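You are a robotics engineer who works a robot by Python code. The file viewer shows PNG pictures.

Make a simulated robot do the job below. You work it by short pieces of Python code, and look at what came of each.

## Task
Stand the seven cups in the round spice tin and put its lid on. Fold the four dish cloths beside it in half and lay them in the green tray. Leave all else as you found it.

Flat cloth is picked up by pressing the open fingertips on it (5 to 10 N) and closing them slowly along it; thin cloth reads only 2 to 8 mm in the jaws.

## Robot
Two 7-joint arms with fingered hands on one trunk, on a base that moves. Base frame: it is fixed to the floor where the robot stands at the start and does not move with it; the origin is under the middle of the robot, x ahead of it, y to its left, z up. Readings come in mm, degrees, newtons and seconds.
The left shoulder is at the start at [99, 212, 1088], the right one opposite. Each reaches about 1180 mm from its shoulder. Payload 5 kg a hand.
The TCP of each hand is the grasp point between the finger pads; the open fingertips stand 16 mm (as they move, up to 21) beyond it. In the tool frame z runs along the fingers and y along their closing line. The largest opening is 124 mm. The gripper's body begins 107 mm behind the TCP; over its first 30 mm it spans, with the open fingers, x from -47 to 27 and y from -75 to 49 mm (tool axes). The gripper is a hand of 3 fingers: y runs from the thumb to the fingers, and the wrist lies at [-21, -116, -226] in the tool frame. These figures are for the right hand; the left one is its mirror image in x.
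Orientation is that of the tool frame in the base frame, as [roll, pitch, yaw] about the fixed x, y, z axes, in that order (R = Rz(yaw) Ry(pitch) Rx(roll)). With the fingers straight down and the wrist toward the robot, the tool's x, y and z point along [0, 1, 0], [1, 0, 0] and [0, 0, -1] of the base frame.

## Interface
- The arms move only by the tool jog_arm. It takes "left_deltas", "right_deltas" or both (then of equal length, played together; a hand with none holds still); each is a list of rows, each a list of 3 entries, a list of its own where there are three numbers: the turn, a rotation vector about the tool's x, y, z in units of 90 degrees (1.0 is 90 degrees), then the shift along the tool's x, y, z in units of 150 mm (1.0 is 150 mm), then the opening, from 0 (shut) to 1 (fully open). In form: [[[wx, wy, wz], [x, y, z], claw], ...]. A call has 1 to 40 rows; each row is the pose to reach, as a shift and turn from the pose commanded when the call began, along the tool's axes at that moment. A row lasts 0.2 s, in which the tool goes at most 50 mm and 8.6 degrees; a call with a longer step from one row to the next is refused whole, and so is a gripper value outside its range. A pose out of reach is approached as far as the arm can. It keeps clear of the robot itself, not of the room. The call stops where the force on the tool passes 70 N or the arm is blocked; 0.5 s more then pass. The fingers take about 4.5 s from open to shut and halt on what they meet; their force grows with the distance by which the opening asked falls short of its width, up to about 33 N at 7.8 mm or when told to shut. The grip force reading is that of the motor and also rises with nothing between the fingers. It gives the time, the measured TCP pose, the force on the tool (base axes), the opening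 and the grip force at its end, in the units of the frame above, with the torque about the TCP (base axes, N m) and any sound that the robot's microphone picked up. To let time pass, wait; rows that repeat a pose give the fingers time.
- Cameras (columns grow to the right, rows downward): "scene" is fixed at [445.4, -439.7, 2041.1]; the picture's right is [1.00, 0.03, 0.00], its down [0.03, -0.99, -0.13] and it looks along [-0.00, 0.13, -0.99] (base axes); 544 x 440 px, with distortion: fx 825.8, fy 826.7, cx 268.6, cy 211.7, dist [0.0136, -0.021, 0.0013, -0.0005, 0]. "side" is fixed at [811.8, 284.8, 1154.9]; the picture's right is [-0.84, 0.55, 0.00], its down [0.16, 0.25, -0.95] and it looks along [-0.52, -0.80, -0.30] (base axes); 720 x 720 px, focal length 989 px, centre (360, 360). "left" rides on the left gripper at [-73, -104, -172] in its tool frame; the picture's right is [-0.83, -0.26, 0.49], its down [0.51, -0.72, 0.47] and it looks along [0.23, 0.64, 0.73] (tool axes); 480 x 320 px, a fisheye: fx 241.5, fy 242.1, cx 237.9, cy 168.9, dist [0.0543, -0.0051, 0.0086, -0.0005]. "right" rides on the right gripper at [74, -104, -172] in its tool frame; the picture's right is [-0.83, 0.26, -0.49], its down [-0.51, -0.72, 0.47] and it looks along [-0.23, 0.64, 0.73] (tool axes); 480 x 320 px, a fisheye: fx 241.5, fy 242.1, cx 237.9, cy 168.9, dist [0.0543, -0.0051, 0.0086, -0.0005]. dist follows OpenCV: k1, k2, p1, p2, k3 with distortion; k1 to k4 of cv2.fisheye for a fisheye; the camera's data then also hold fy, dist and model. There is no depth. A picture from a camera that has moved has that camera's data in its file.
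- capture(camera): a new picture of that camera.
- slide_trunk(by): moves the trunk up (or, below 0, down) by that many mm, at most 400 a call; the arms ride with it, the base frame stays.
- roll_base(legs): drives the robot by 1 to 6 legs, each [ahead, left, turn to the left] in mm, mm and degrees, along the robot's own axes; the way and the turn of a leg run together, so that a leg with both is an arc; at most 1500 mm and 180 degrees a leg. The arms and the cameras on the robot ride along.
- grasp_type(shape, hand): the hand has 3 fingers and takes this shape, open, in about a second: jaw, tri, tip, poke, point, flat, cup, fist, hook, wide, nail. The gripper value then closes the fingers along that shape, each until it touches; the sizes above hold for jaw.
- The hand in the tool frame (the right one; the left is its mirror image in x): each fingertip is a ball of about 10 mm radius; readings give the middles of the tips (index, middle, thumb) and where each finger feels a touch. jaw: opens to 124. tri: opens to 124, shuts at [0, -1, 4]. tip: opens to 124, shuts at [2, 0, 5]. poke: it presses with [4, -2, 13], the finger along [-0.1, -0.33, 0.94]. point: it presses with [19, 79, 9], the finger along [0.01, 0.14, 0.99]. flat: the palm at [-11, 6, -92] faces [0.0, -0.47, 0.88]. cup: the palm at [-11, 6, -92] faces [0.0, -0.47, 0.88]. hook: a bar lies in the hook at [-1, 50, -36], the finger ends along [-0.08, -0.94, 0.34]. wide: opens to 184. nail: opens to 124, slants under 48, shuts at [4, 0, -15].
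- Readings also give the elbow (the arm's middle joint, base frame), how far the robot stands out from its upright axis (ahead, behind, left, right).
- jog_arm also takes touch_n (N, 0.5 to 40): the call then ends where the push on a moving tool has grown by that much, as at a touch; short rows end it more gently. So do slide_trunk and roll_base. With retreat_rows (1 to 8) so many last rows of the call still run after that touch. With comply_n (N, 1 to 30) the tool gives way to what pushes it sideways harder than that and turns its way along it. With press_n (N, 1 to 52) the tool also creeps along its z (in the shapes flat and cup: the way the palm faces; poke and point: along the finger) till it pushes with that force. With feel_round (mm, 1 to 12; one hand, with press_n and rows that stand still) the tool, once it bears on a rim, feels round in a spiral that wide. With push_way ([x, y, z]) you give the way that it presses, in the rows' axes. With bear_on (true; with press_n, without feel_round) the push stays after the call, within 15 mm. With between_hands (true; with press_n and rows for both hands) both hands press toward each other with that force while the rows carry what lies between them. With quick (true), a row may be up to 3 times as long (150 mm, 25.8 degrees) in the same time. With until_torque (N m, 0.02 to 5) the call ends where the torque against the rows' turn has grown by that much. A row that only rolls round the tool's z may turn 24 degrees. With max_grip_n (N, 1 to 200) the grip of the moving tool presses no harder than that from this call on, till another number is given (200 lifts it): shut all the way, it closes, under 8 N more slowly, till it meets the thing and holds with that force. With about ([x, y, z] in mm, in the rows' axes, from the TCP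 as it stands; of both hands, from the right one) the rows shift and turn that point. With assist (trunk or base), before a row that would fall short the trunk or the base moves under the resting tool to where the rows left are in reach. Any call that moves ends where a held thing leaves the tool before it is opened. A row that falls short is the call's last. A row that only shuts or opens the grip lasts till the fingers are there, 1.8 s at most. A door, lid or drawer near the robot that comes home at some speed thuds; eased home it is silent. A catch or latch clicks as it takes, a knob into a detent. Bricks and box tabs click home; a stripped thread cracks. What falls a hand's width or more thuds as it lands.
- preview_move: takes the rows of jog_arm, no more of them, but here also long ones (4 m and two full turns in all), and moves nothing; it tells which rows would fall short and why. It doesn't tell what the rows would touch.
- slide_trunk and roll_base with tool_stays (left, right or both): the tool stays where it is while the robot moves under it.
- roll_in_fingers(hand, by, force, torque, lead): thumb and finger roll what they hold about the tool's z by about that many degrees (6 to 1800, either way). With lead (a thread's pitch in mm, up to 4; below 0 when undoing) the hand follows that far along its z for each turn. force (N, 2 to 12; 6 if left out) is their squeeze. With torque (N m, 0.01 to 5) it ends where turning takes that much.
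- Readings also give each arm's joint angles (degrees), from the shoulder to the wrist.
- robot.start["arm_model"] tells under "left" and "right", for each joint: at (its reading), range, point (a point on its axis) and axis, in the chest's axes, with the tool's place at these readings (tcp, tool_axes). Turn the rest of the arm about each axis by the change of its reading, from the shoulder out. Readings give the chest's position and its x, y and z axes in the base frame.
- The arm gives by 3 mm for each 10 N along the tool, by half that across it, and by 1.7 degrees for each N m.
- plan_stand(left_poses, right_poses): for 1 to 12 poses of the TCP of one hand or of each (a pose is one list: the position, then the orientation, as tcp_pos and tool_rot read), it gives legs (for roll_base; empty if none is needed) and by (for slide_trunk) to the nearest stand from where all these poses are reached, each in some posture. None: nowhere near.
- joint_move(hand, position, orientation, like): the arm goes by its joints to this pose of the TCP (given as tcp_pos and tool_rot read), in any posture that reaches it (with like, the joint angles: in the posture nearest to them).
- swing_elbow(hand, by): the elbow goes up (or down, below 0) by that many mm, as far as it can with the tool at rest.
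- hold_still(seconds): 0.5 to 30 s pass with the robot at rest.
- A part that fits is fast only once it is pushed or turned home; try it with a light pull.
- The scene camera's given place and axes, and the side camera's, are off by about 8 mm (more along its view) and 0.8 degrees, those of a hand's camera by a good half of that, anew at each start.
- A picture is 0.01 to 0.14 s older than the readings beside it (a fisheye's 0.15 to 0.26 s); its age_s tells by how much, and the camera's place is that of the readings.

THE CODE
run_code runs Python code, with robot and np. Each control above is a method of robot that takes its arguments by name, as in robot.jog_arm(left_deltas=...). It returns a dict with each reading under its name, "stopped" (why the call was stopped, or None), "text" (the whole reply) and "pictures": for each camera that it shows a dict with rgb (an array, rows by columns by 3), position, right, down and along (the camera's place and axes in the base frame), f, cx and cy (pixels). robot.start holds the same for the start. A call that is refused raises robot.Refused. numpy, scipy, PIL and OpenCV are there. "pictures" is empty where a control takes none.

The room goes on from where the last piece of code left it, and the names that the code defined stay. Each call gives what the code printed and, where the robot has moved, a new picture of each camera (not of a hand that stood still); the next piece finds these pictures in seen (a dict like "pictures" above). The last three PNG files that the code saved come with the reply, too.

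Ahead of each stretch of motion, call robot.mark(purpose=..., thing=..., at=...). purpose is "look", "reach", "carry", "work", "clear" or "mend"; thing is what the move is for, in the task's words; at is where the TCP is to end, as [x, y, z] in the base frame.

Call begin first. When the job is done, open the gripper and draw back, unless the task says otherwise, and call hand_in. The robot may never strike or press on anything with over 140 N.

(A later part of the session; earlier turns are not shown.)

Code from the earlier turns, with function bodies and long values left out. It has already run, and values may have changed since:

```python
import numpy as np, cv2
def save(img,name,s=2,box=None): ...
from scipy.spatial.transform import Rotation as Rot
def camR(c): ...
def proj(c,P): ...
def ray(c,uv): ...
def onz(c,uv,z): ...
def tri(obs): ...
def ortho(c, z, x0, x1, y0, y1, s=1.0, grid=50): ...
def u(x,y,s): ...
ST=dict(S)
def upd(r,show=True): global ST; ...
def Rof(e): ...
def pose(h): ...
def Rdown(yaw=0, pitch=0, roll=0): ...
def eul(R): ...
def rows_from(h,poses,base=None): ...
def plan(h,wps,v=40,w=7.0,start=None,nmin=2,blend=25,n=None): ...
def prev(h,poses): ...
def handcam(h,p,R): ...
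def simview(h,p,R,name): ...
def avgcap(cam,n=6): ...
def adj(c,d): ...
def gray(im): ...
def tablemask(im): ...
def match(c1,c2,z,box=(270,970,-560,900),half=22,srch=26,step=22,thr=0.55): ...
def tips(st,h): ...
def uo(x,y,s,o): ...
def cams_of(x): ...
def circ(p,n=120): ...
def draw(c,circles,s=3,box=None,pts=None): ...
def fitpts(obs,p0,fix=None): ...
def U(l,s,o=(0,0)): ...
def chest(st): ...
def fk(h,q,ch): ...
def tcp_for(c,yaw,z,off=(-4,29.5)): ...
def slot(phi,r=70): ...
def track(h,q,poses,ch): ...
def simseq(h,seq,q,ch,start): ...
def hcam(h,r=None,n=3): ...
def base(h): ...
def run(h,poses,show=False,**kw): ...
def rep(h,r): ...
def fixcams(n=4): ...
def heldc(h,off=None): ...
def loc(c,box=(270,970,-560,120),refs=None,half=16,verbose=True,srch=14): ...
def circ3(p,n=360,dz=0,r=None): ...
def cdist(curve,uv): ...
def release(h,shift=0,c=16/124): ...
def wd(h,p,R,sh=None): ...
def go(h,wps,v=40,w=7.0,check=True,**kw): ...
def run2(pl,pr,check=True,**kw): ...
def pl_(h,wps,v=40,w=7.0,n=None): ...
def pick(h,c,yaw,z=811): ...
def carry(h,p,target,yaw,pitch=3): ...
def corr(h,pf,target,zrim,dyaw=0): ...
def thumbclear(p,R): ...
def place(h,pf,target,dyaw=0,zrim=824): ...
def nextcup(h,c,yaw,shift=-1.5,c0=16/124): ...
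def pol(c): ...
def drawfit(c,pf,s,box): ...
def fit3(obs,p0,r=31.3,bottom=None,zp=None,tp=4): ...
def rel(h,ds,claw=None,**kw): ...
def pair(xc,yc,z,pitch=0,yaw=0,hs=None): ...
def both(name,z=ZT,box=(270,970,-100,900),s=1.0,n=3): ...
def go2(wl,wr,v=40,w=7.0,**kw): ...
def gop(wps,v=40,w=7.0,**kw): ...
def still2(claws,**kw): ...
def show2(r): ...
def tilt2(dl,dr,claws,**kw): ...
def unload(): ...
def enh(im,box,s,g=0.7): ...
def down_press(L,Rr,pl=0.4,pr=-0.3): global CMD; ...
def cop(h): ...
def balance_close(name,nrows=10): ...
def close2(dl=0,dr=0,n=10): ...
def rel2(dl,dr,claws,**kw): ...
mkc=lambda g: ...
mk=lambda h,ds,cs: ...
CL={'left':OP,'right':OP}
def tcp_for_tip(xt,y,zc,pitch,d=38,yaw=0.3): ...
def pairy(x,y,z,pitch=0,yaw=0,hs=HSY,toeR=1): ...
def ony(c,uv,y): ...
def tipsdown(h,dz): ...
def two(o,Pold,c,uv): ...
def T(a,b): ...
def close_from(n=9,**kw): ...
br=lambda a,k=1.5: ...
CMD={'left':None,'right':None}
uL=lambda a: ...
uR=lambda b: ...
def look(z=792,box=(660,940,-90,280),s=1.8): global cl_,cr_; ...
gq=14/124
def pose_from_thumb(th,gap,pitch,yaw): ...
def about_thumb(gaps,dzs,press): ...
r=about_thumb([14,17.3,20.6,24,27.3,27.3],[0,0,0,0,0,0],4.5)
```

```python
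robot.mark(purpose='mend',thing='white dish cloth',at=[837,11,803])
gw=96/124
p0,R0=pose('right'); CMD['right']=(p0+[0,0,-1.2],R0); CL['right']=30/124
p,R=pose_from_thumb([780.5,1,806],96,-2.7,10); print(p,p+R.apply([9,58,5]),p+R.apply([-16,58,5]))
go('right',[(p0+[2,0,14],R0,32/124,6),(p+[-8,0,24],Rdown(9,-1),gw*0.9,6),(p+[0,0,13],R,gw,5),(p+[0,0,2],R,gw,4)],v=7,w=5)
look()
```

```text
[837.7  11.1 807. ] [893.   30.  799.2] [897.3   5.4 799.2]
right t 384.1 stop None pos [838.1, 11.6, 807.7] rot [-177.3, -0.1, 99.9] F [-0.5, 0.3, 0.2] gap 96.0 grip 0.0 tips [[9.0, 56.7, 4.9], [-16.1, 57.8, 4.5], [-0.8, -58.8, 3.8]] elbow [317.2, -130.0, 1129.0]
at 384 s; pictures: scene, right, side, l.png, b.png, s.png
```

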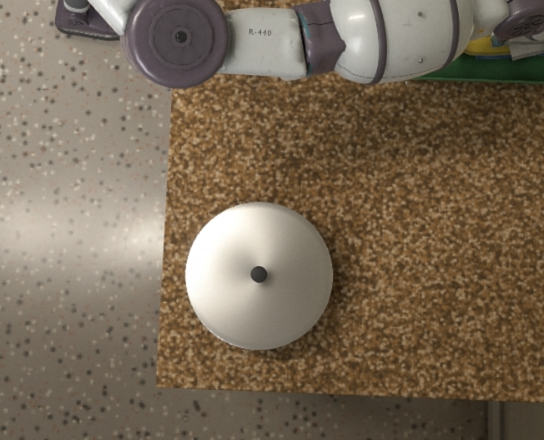

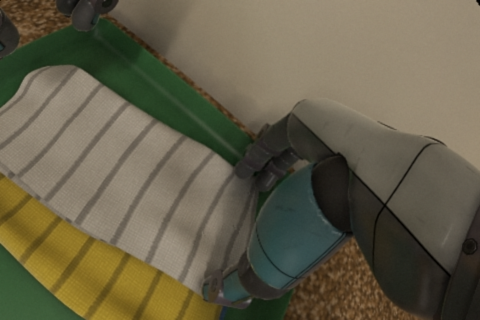

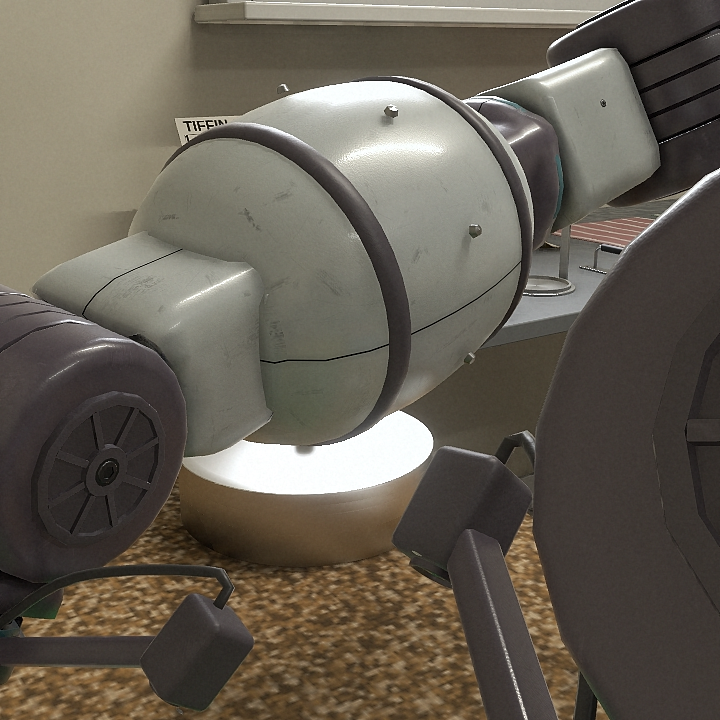

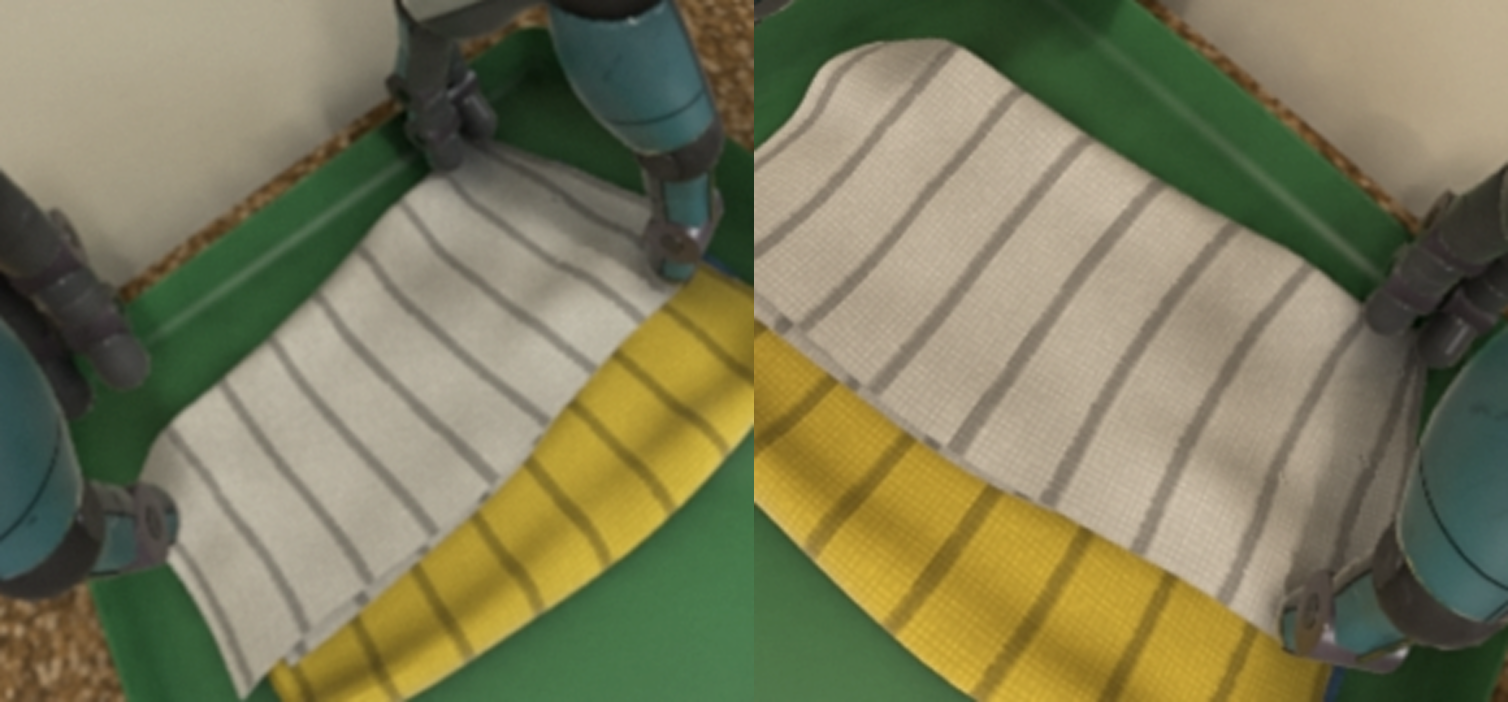

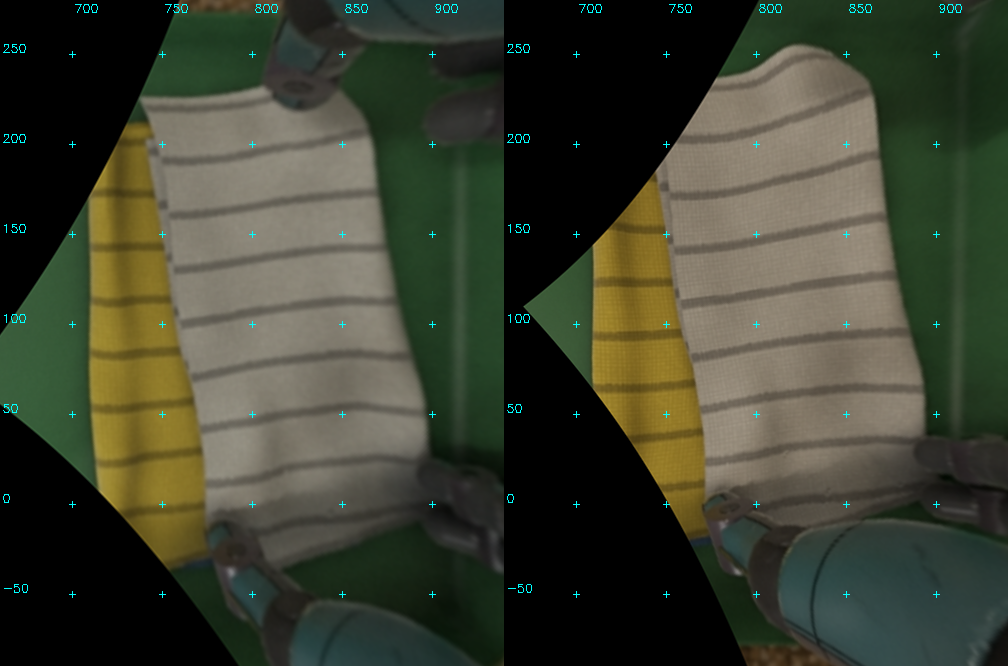

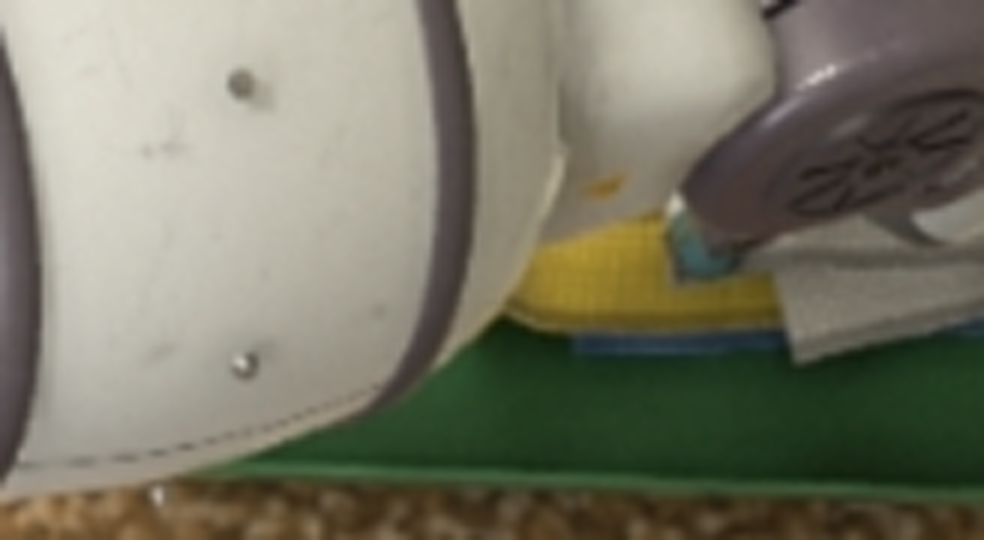

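```python
gw=91/124
p,R=pose_from_thumb([782.5,6,803],91,-2.7,10)
go('right',[(p+[0,0,3.5],R,gw),(p,R,gw)],v=4)
r=robot.jog_arm(right_deltas=[[[0,0,0],[0,0,0],gw]]*5,press_n=4.5); upd(r,False); CMD['right']=None; show2(r); print(cop('right'), r.get('right_mean force'))
```

```text
right t 385.7 stop None pos [837.6, 15.9, 803.7] rot [-177.4, -0.1, 99.9] F [-0.3, 0.4, 1.8] gap 91.6 grip 0.0 tips [[8.9, 55.2, 5.3], [-16.6, 54.9, 5.4], [0.5, -56.5, 4.6]] elbow [317.2, -128.0, 1126.1]
t 387.2 stop None
  left tcp_pos [818.1, 199.0, 880.5] tool_rot [177.8, 0.0, 84.8] contact_force [0.0, 0.1, 0.1] torque [-0.02, -0.01, 0.01] finger_gap 35.5 grasp_force 0.0 fingertips [[-7.8, 27.2, 5.3], [16.0, 27.5, 5.6], [0.1, -29.4, 2.5]] touch None
  right tcp_pos [837.8, 15.7, 803.0] tool_rot [-177.6, 0.0, 99.8] contact_force [-0.4, 0.1, 4.6] torque [-0.09, -0.16, -0.05] finger_gap 91.8 grasp_force 0.1 fingertips [[8.9, 55.2, 5.3], [-15.1, 54.2, 5.5], [0.5, -56.5, 4.6]] touch None
(np.float64(33.06806843402004), np.float64(4.580171941884032)) [-0.27, 0.14, 3.44]
at 387 s; pictures: scene, right, side
```

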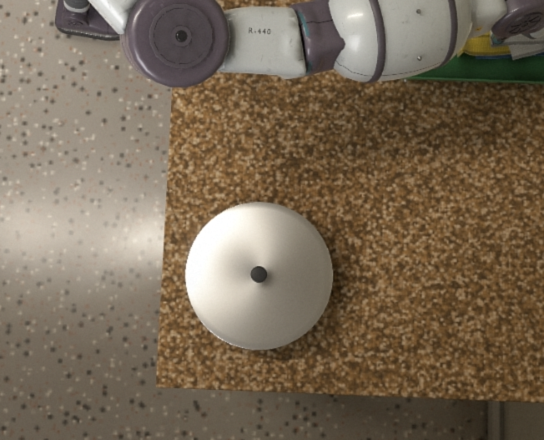

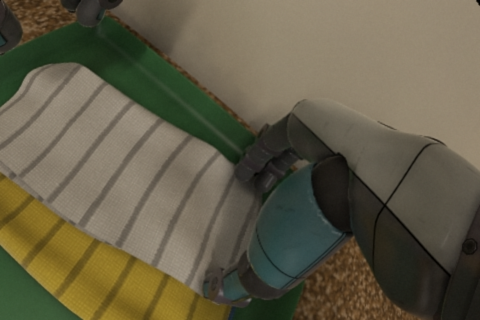

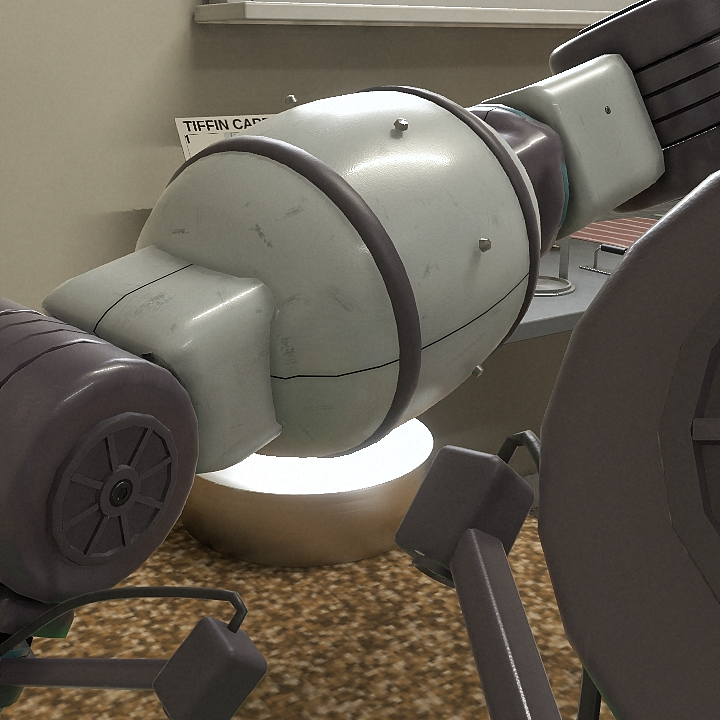

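```python
r=about_thumb([91,91,87.3,83.6,80,76.3,72.6,69,69],[0.4,0.7,0.7,0.7,0.7,0.7,0.7,0.7,0.7],4.5); look()
```

```text
right t 389.5 stop None pos [826.8, 13.4, 803.2] rot [-177.2, 0.2, 99.9] F [-0.6, 0.2, 3.8] gap 75.5 grip 8.7 tips [[8.3, 45.3, 5.0], [-16.5, 46.3, 4.6], [-0.6, -51.8, 4.3]] elbow [308.8, -136.0, 1126.0]
(np.float64(37.41962831418071), np.float64(3.7692930901785036))
at 391 s; pictures: scene, right, side, l.png, b.png, s.png
```

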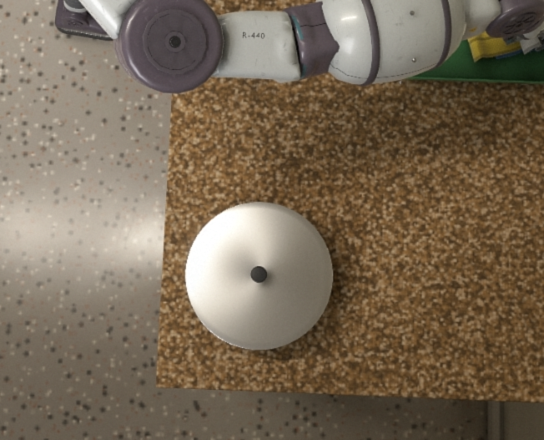

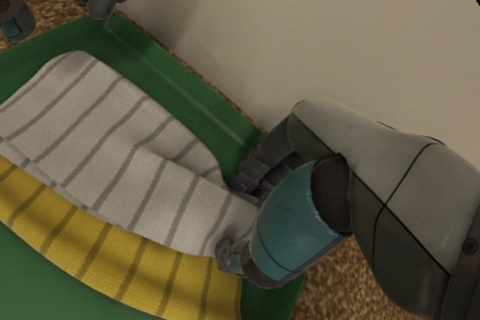

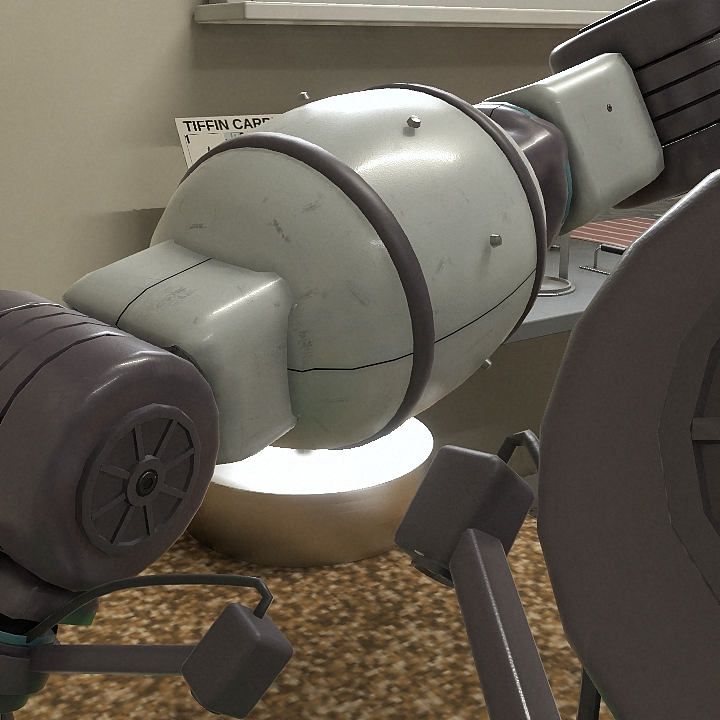

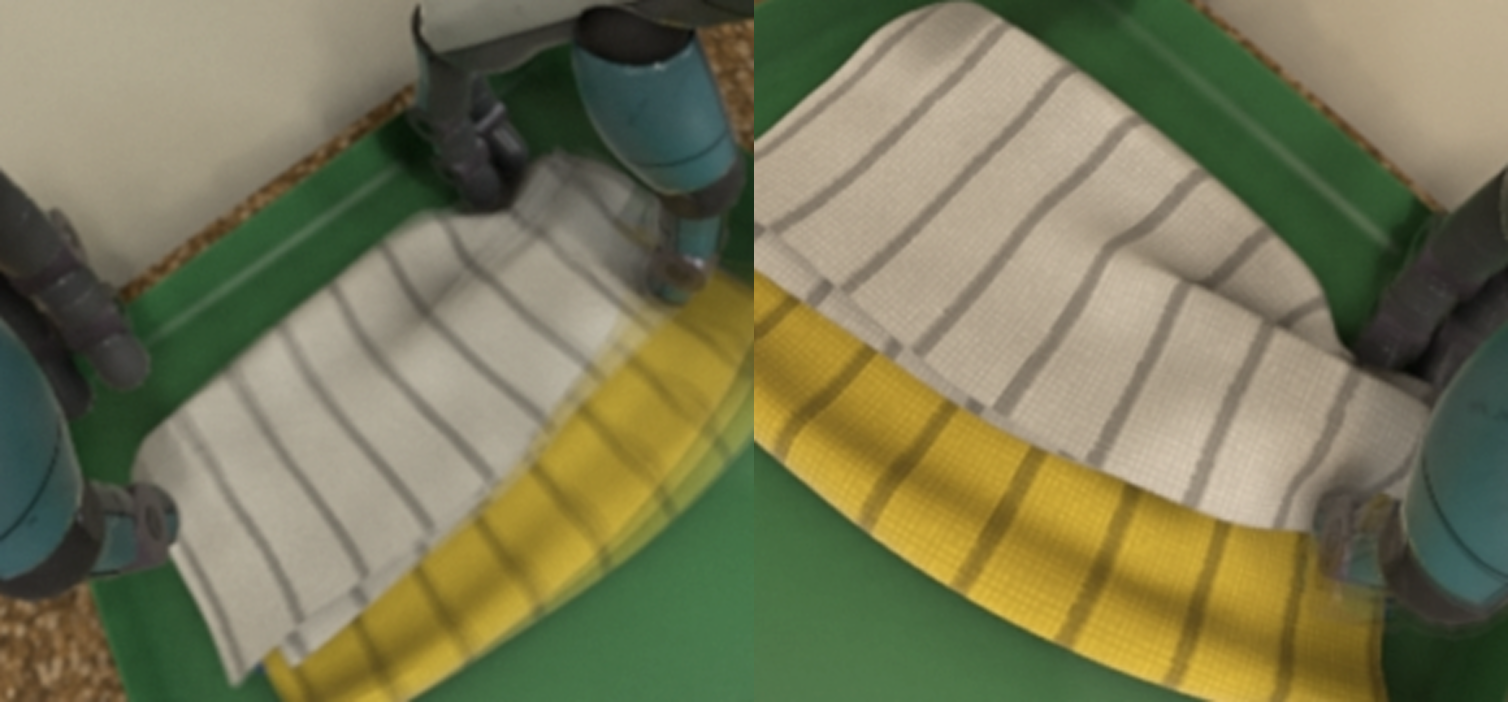

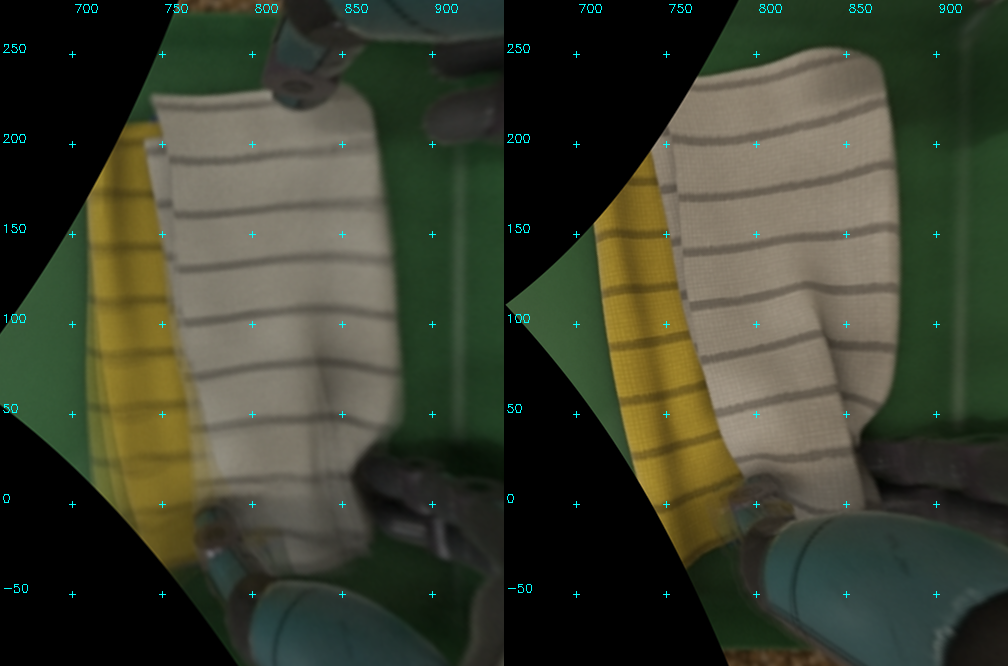

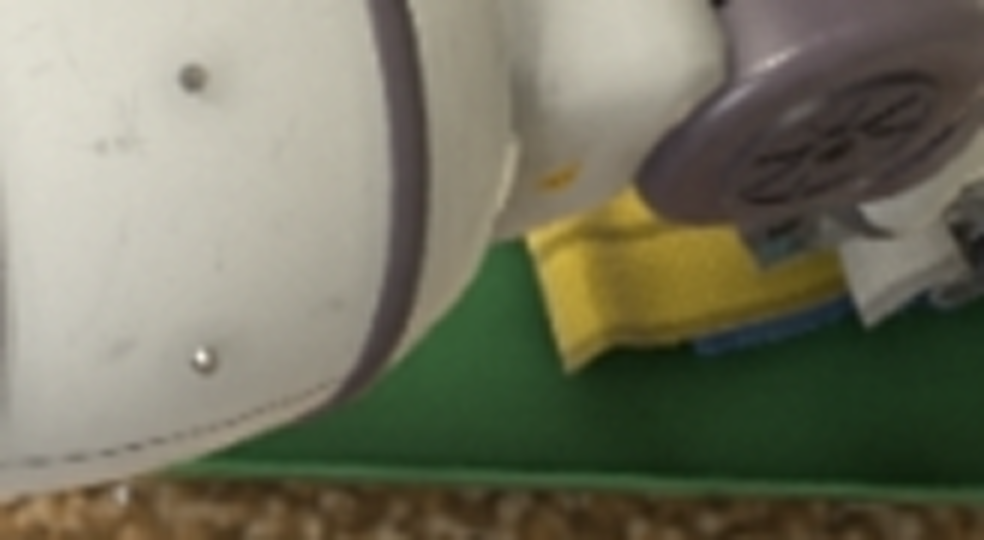

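```python
r=robot.hold_still(seconds=0.5); upd(r,False); show2(r); look()
```

```text
t 391.2 stop None
  left tcp_pos [818.3, 199.2, 880.6] tool_rot [177.8, 0.0, 84.9] contact_force [0.0, 0.1, 0.1] torque [-0.01, 0.0, 0.01] finger_gap 35.5 grasp_force 0.1 fingertips [[-7.8, 27.2, 5.3], [16.0, 27.5, 5.6], [0.1, -29.4, 2.5]] touch None
  right tcp_pos [827.2, 13.8, 803.2] tool_rot [-177.0, 0.2, 99.9] contact_force [0.9, 0.6, 3.9] torque [-0.05, 0.06, -0.03] finger_gap 36.4 grasp_force 0.7 fingertips [[7.2, 26.3, 5.3], [-15.1, 27.9, 3.3], [-0.5, -27.6, 2.8]] touch None
at 391 s; pictures: scene, side, l.png, b.png, s.png
```

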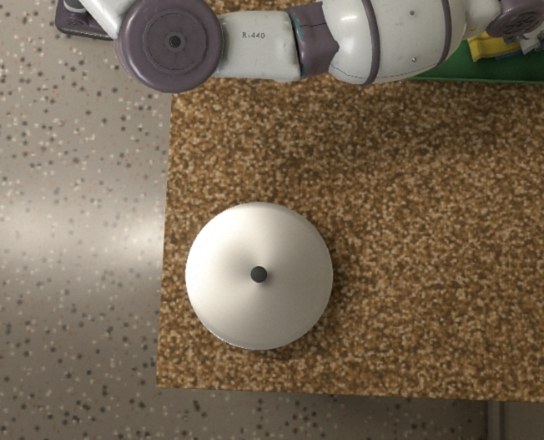

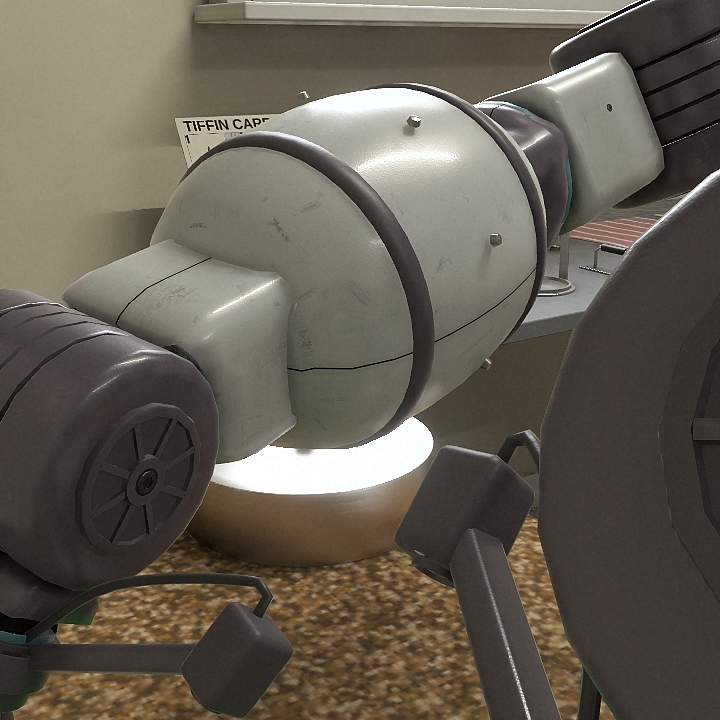

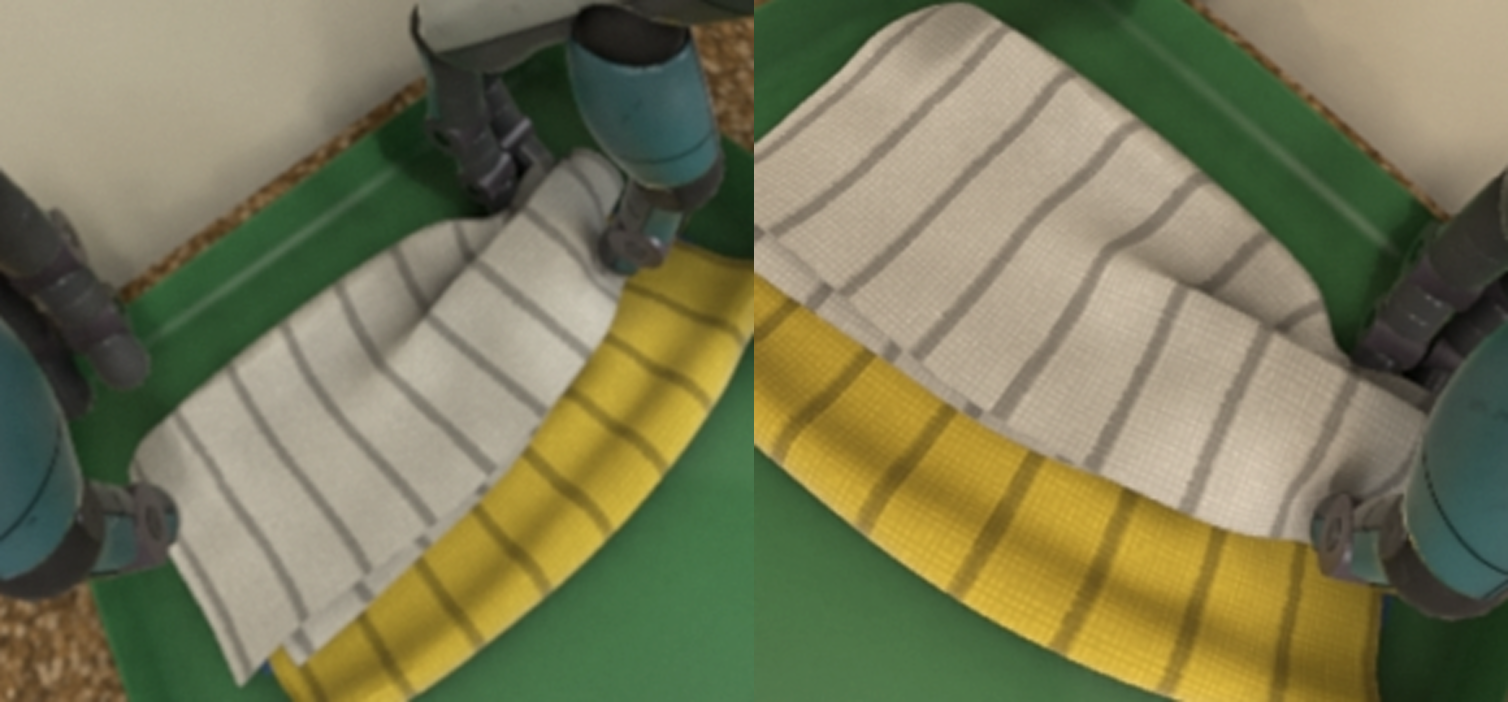

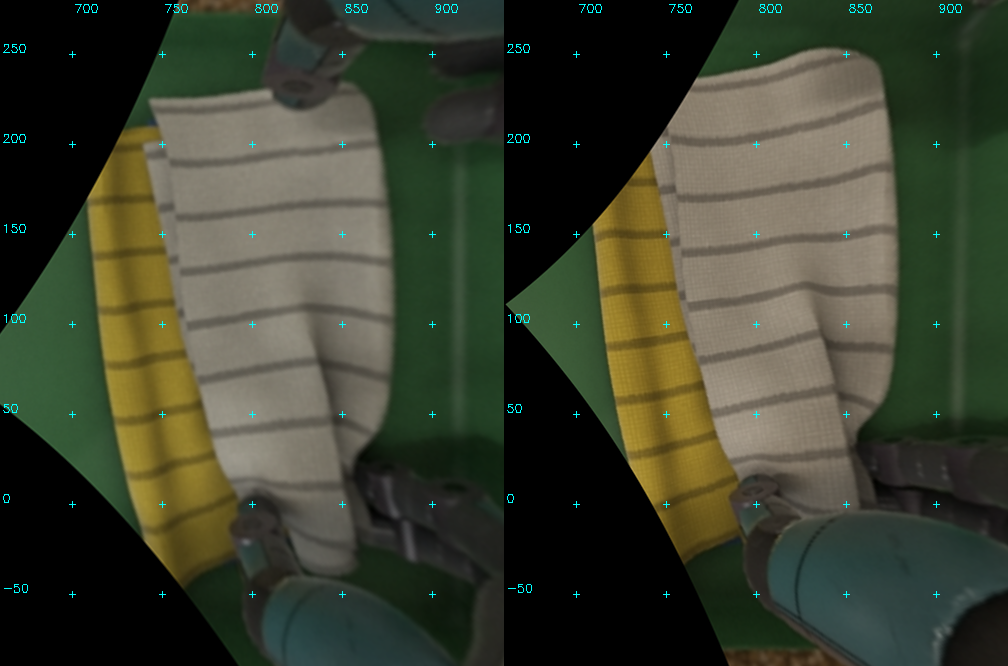

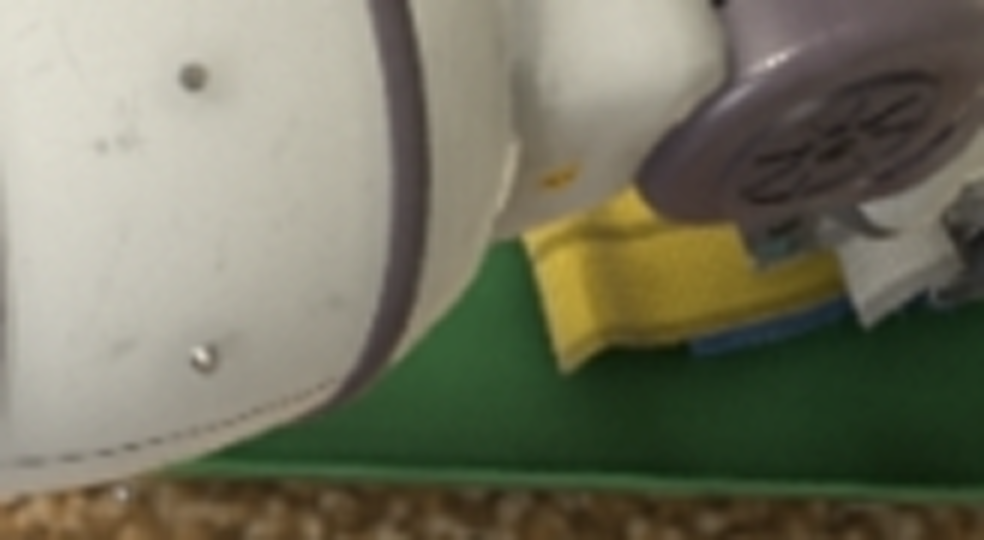

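```python
gs_=list(np.linspace(38,75,11)[1:])+[75]
r=robot.jog_arm(right_deltas=[[[0,0,0],[0,0,0],float(g_/124)] for g_ in gs_],press_n=4.5); upd(r,False); CMD['right']=None; CL['right']=75/124; show2(r); print(cop('right')); look()
```

```text
t 394.6 stop None
  left tcp_pos [818.1, 199.2, 880.8] tool_rot [177.8, 0.0, 84.9] contact_force [0.0, 0.1, 0.0] torque [-0.02, 0.0, 0.01] finger_gap 35.5 grasp_force 0.1 fingertips [[-7.8, 27.2, 5.3], [16.0, 27.5, 5.6], [0.1, -29.4, 2.5]] touch None
  right tcp_pos [826.9, 13.3, 803.0] tool_rot [-177.2, 0.2, 99.9] contact_force [-0.5, 0.2, 5.1] torque [-0.08, 0.08, -0.02] finger_gap 59.2 grasp_force 7.8 fingertips [[8.0, 37.8, 4.9], [-16.5, 43.4, 4.2], [0.5, -33.3, 2.7]] touch None
(np.float64(-16.032275569273445), np.float64(5.0724854517068545))
at 395 s; pictures: scene, right, side, l.png, b.png, s.png
```

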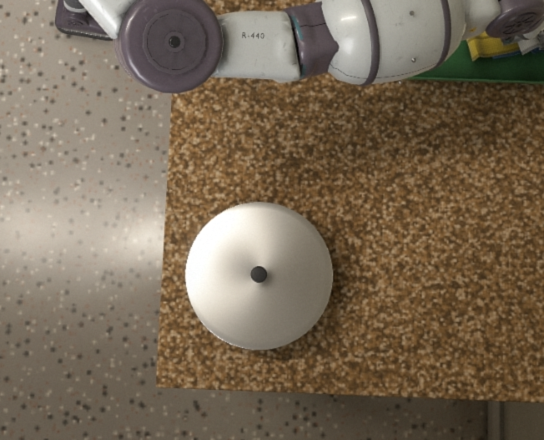

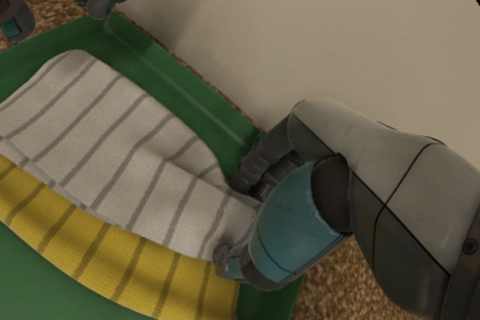

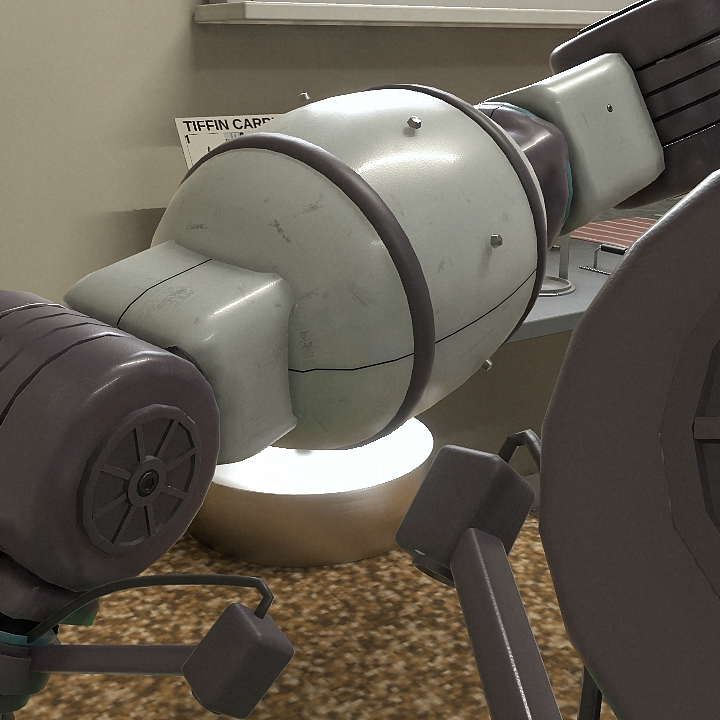

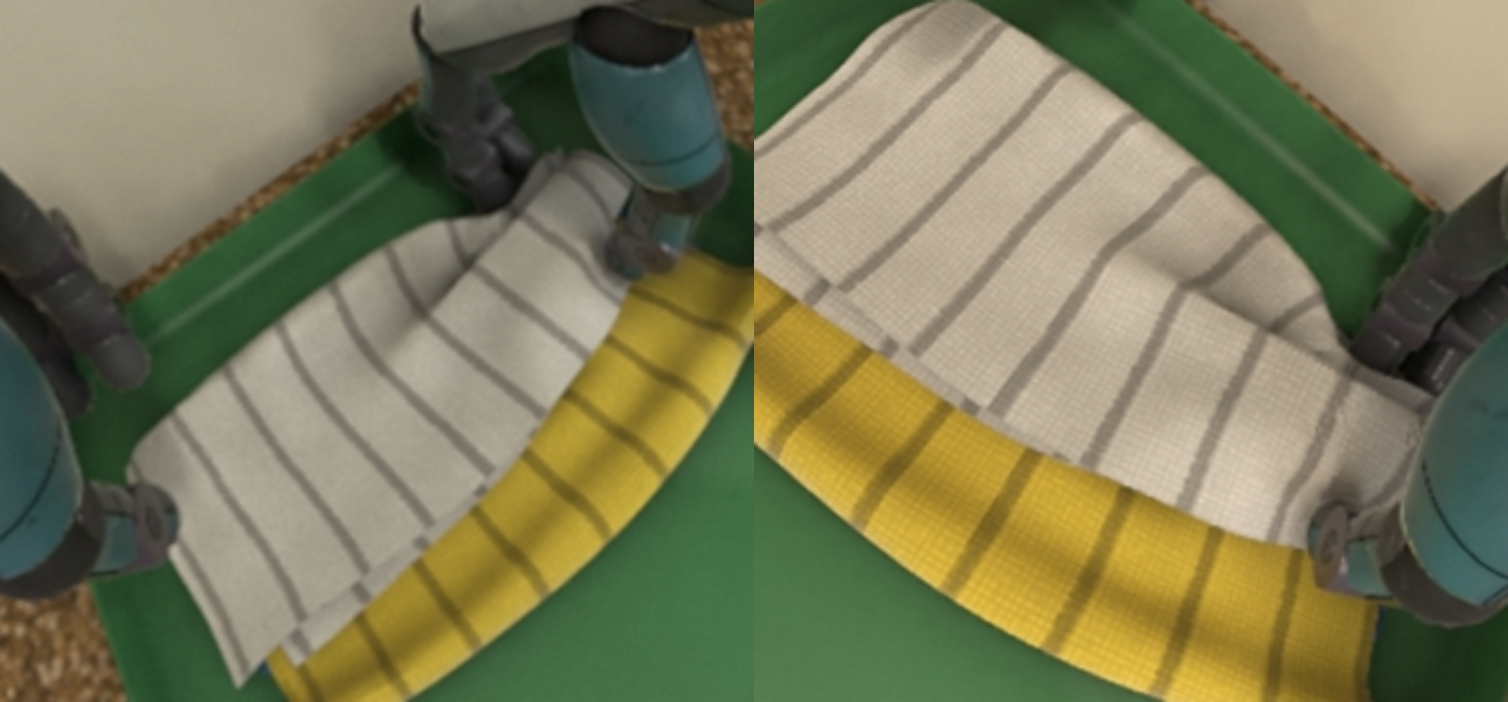

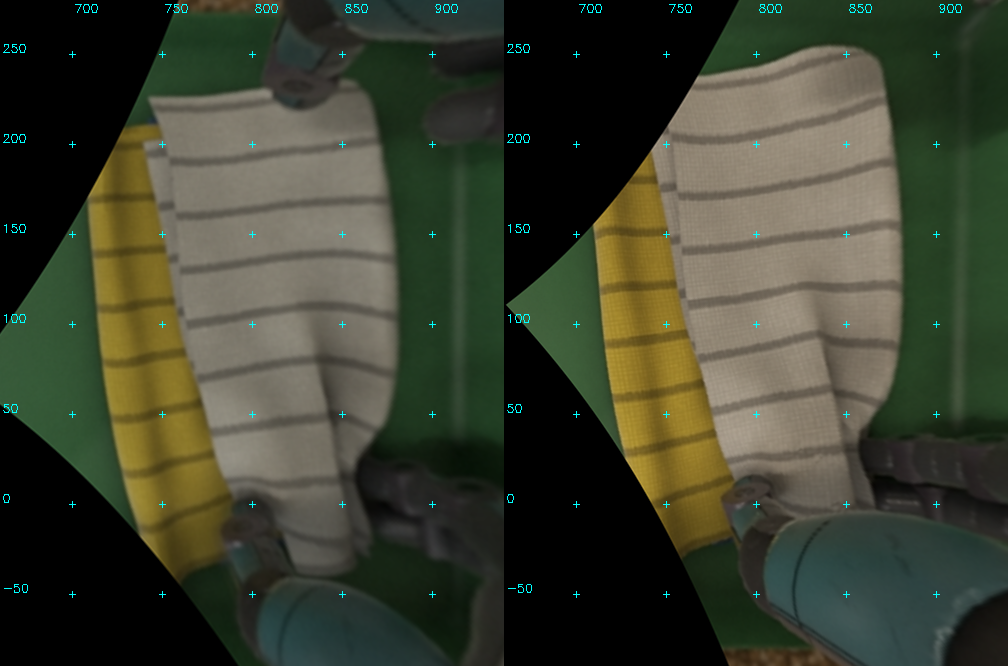

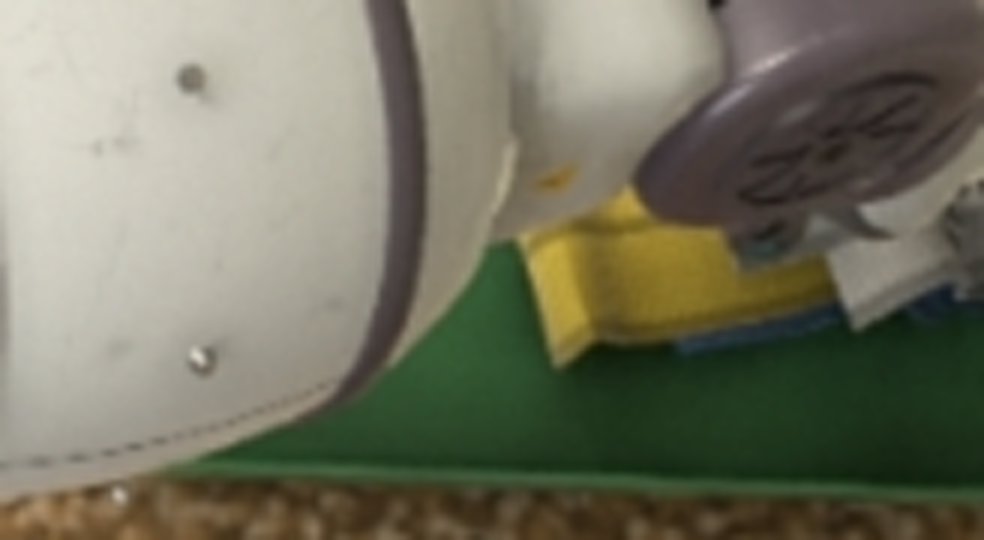

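```python
r=robot.hold_still(seconds=0.5); upd(r,False); show2(r)
p0,R0=pose('right'); CMD['right']=(p0+[0,0,-1.2],R0); gnow=max(ST['right_finger_gap'],58)/124; CL['right']=gnow
go('right',[(p0+[0,0,12],R0,gnow,4),(p0+[4,0,50],Rdown(8,-3),gnow,10)],v=8)
look()
```

```text
t 395.6 stop None
  left tcp_pos [818.2, 199.3, 880.8] tool_rot [177.8, 0.0, 84.9] contact_force [0.0, 0.2, 0.1] torque [-0.03, 0.0, 0.0] finger_gap 35.5 grasp_force 0.0 fingertips [[-7.8, 27.2, 5.3], [16.0, 27.5, 5.6], [0.1, -29.4, 2.5]] touch None
  right tcp_pos [827.3, 13.6, 803.2] tool_rot [-177.0, 0.2, 99.9] contact_force [0.4, 0.9, 5.1] torque [-0.08, 0.04, -0.06] finger_gap 46.6 grasp_force 0.4 fingertips [[7.9, 34.0, 5.4], [-16.4, 35.4, 4.6], [-0.4, -31.0, 2.2]] touch None
right t 397.5 stop stopped in row 6 (right hand): the held thing left the tool; the commanded pose is now the measured one pos [827.3, 13.4, 818.0] rot [-177.0, 0.2, 99.9] F [-0.4, 0.4, 0.3] gap 56.5 grip 0.0 tips [[9.2, 37.4, 5.4], [-15.6, 39.2, 4.2], [0.2, -39.0, 4.3]] elbow [308.0, -140.1, 1131.1]
    stopped in row 6 (right hand) : the held thing left the tool; the commanded pose is now the measured one
at 398 s; pictures: scene, right, side, l.png, b.png, s.png
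```

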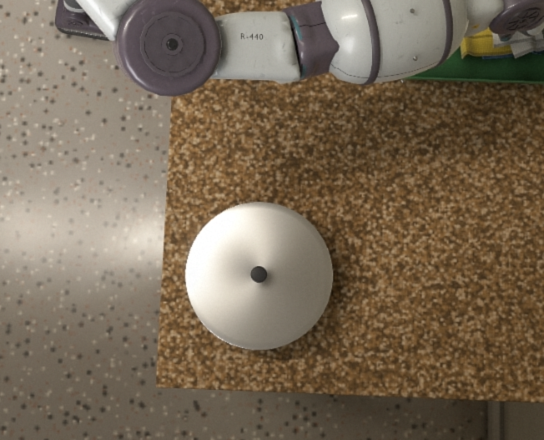

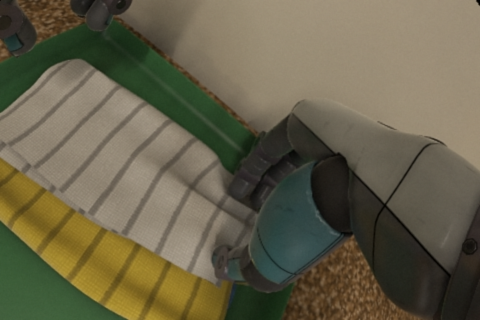

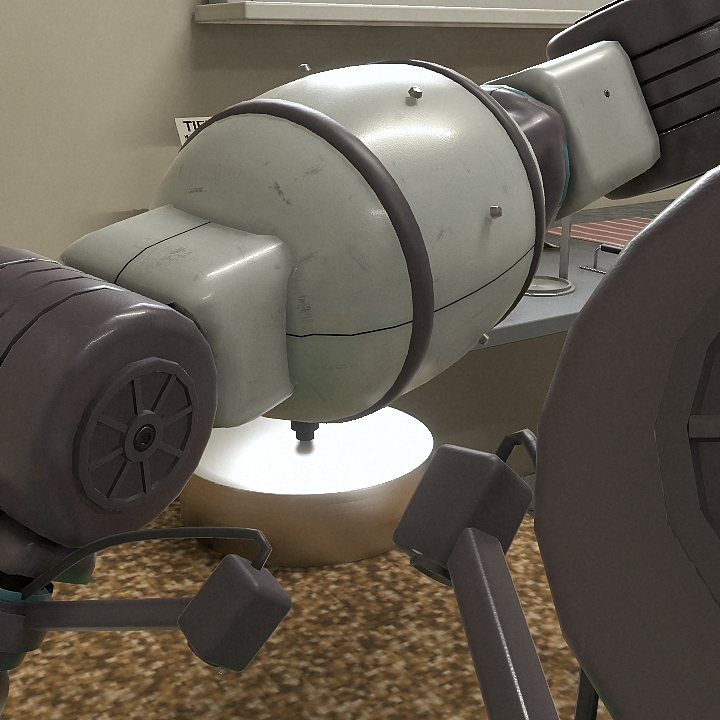

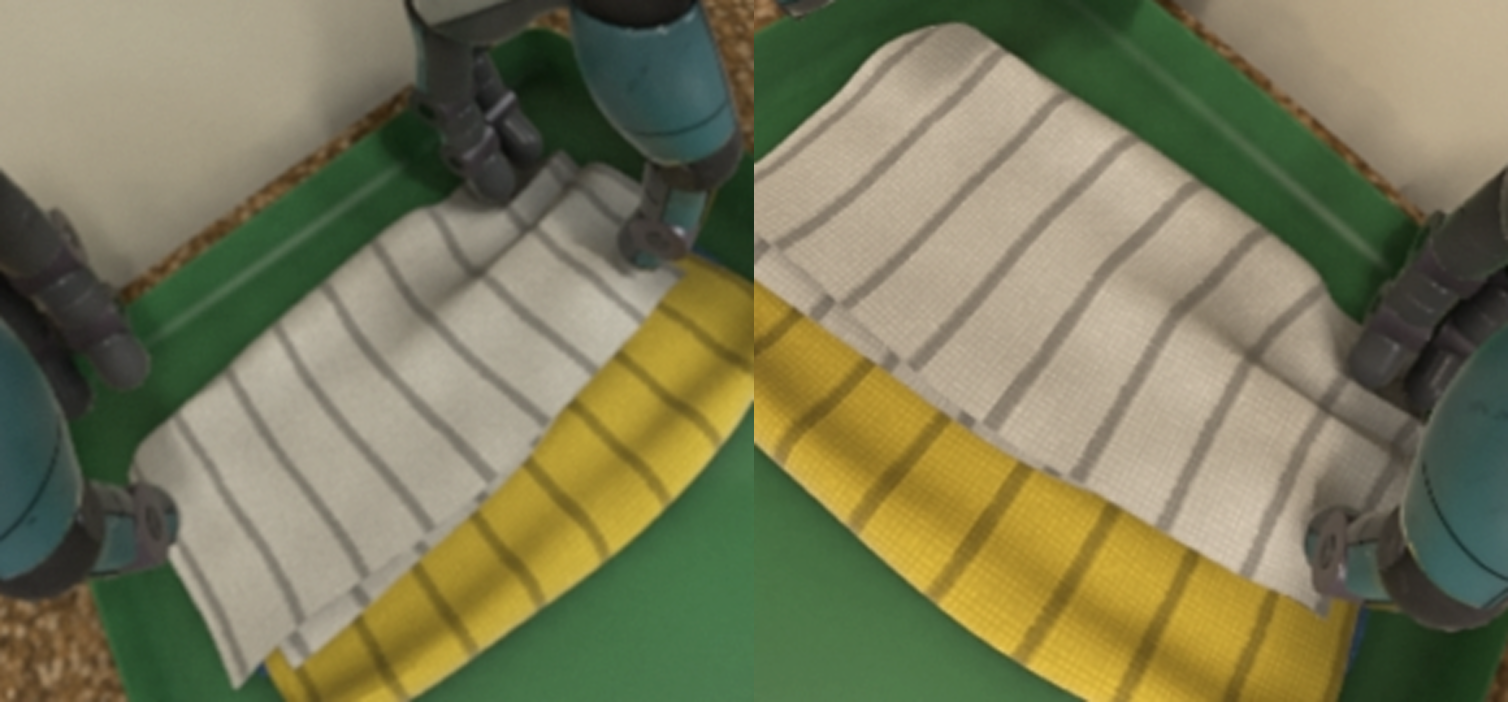

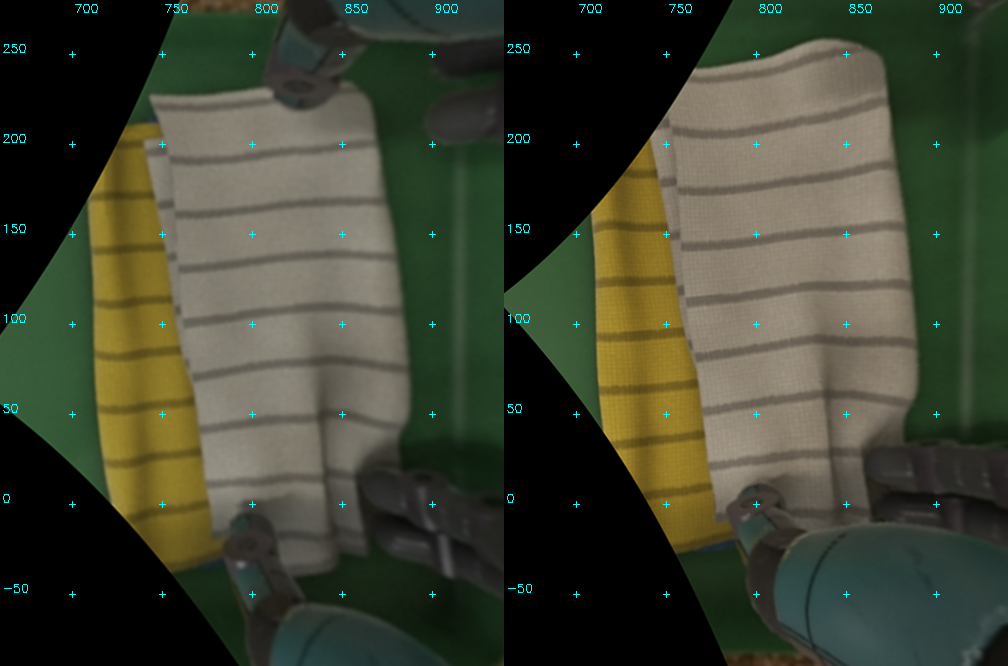

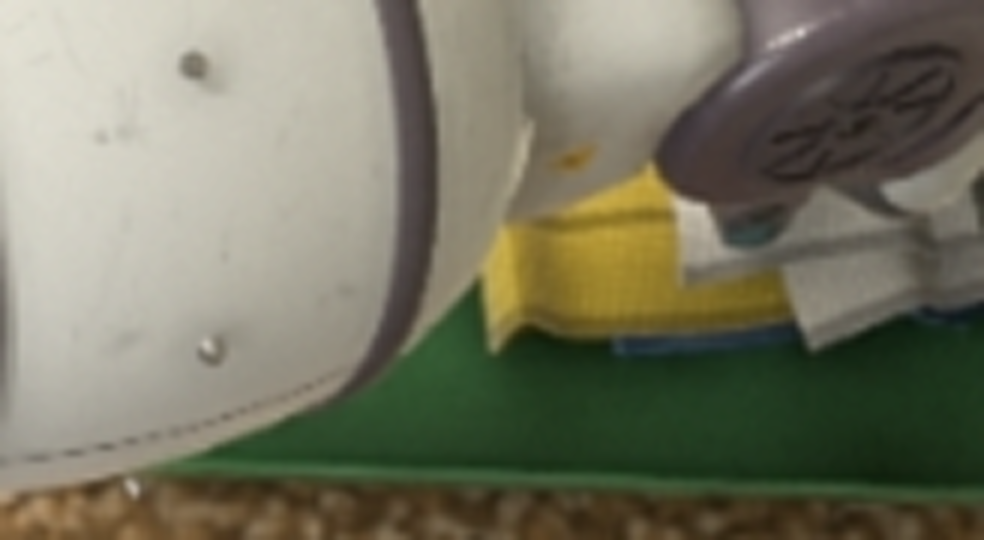

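```python
CMD['right']=None; CL['right']=57/124
go('right',[(np.array([829,10,838.]),Rdown(9,-3),52/124,6),(np.array([836,-12,858.]),Rdown(4,-6),26/124,6)],v=6)
cl_=hcam('left',n=8); cr_=hcam('right',n=8)
save(br(cl_['rgb'],1.6),'l.png',10,(350,85,470,185)); save(br(cr_['rgb'],1.5),'r.png',8,(130,160,270,300))
sc=avgcap('scene',8); save(br(sc['rgb'],1.5),'s.png',14,(470,10,544,75))
```

```text
right t 400.2 stop None pos [836.4, -12.1, 857.6] rot [-174.1, -0.2, 94.2] F [0.0, 0.4, 0.3] gap 26.6 grip 0.1 tips [[8.8, 21.3, 5.1], [-14.5, 21.8, 4.6], [-0.9, -22.7, 2.9]] elbow [318.0, -141.1, 1149.1]
at 400 s; pictures: scene, right, side, l.png, r.png, s.png
```

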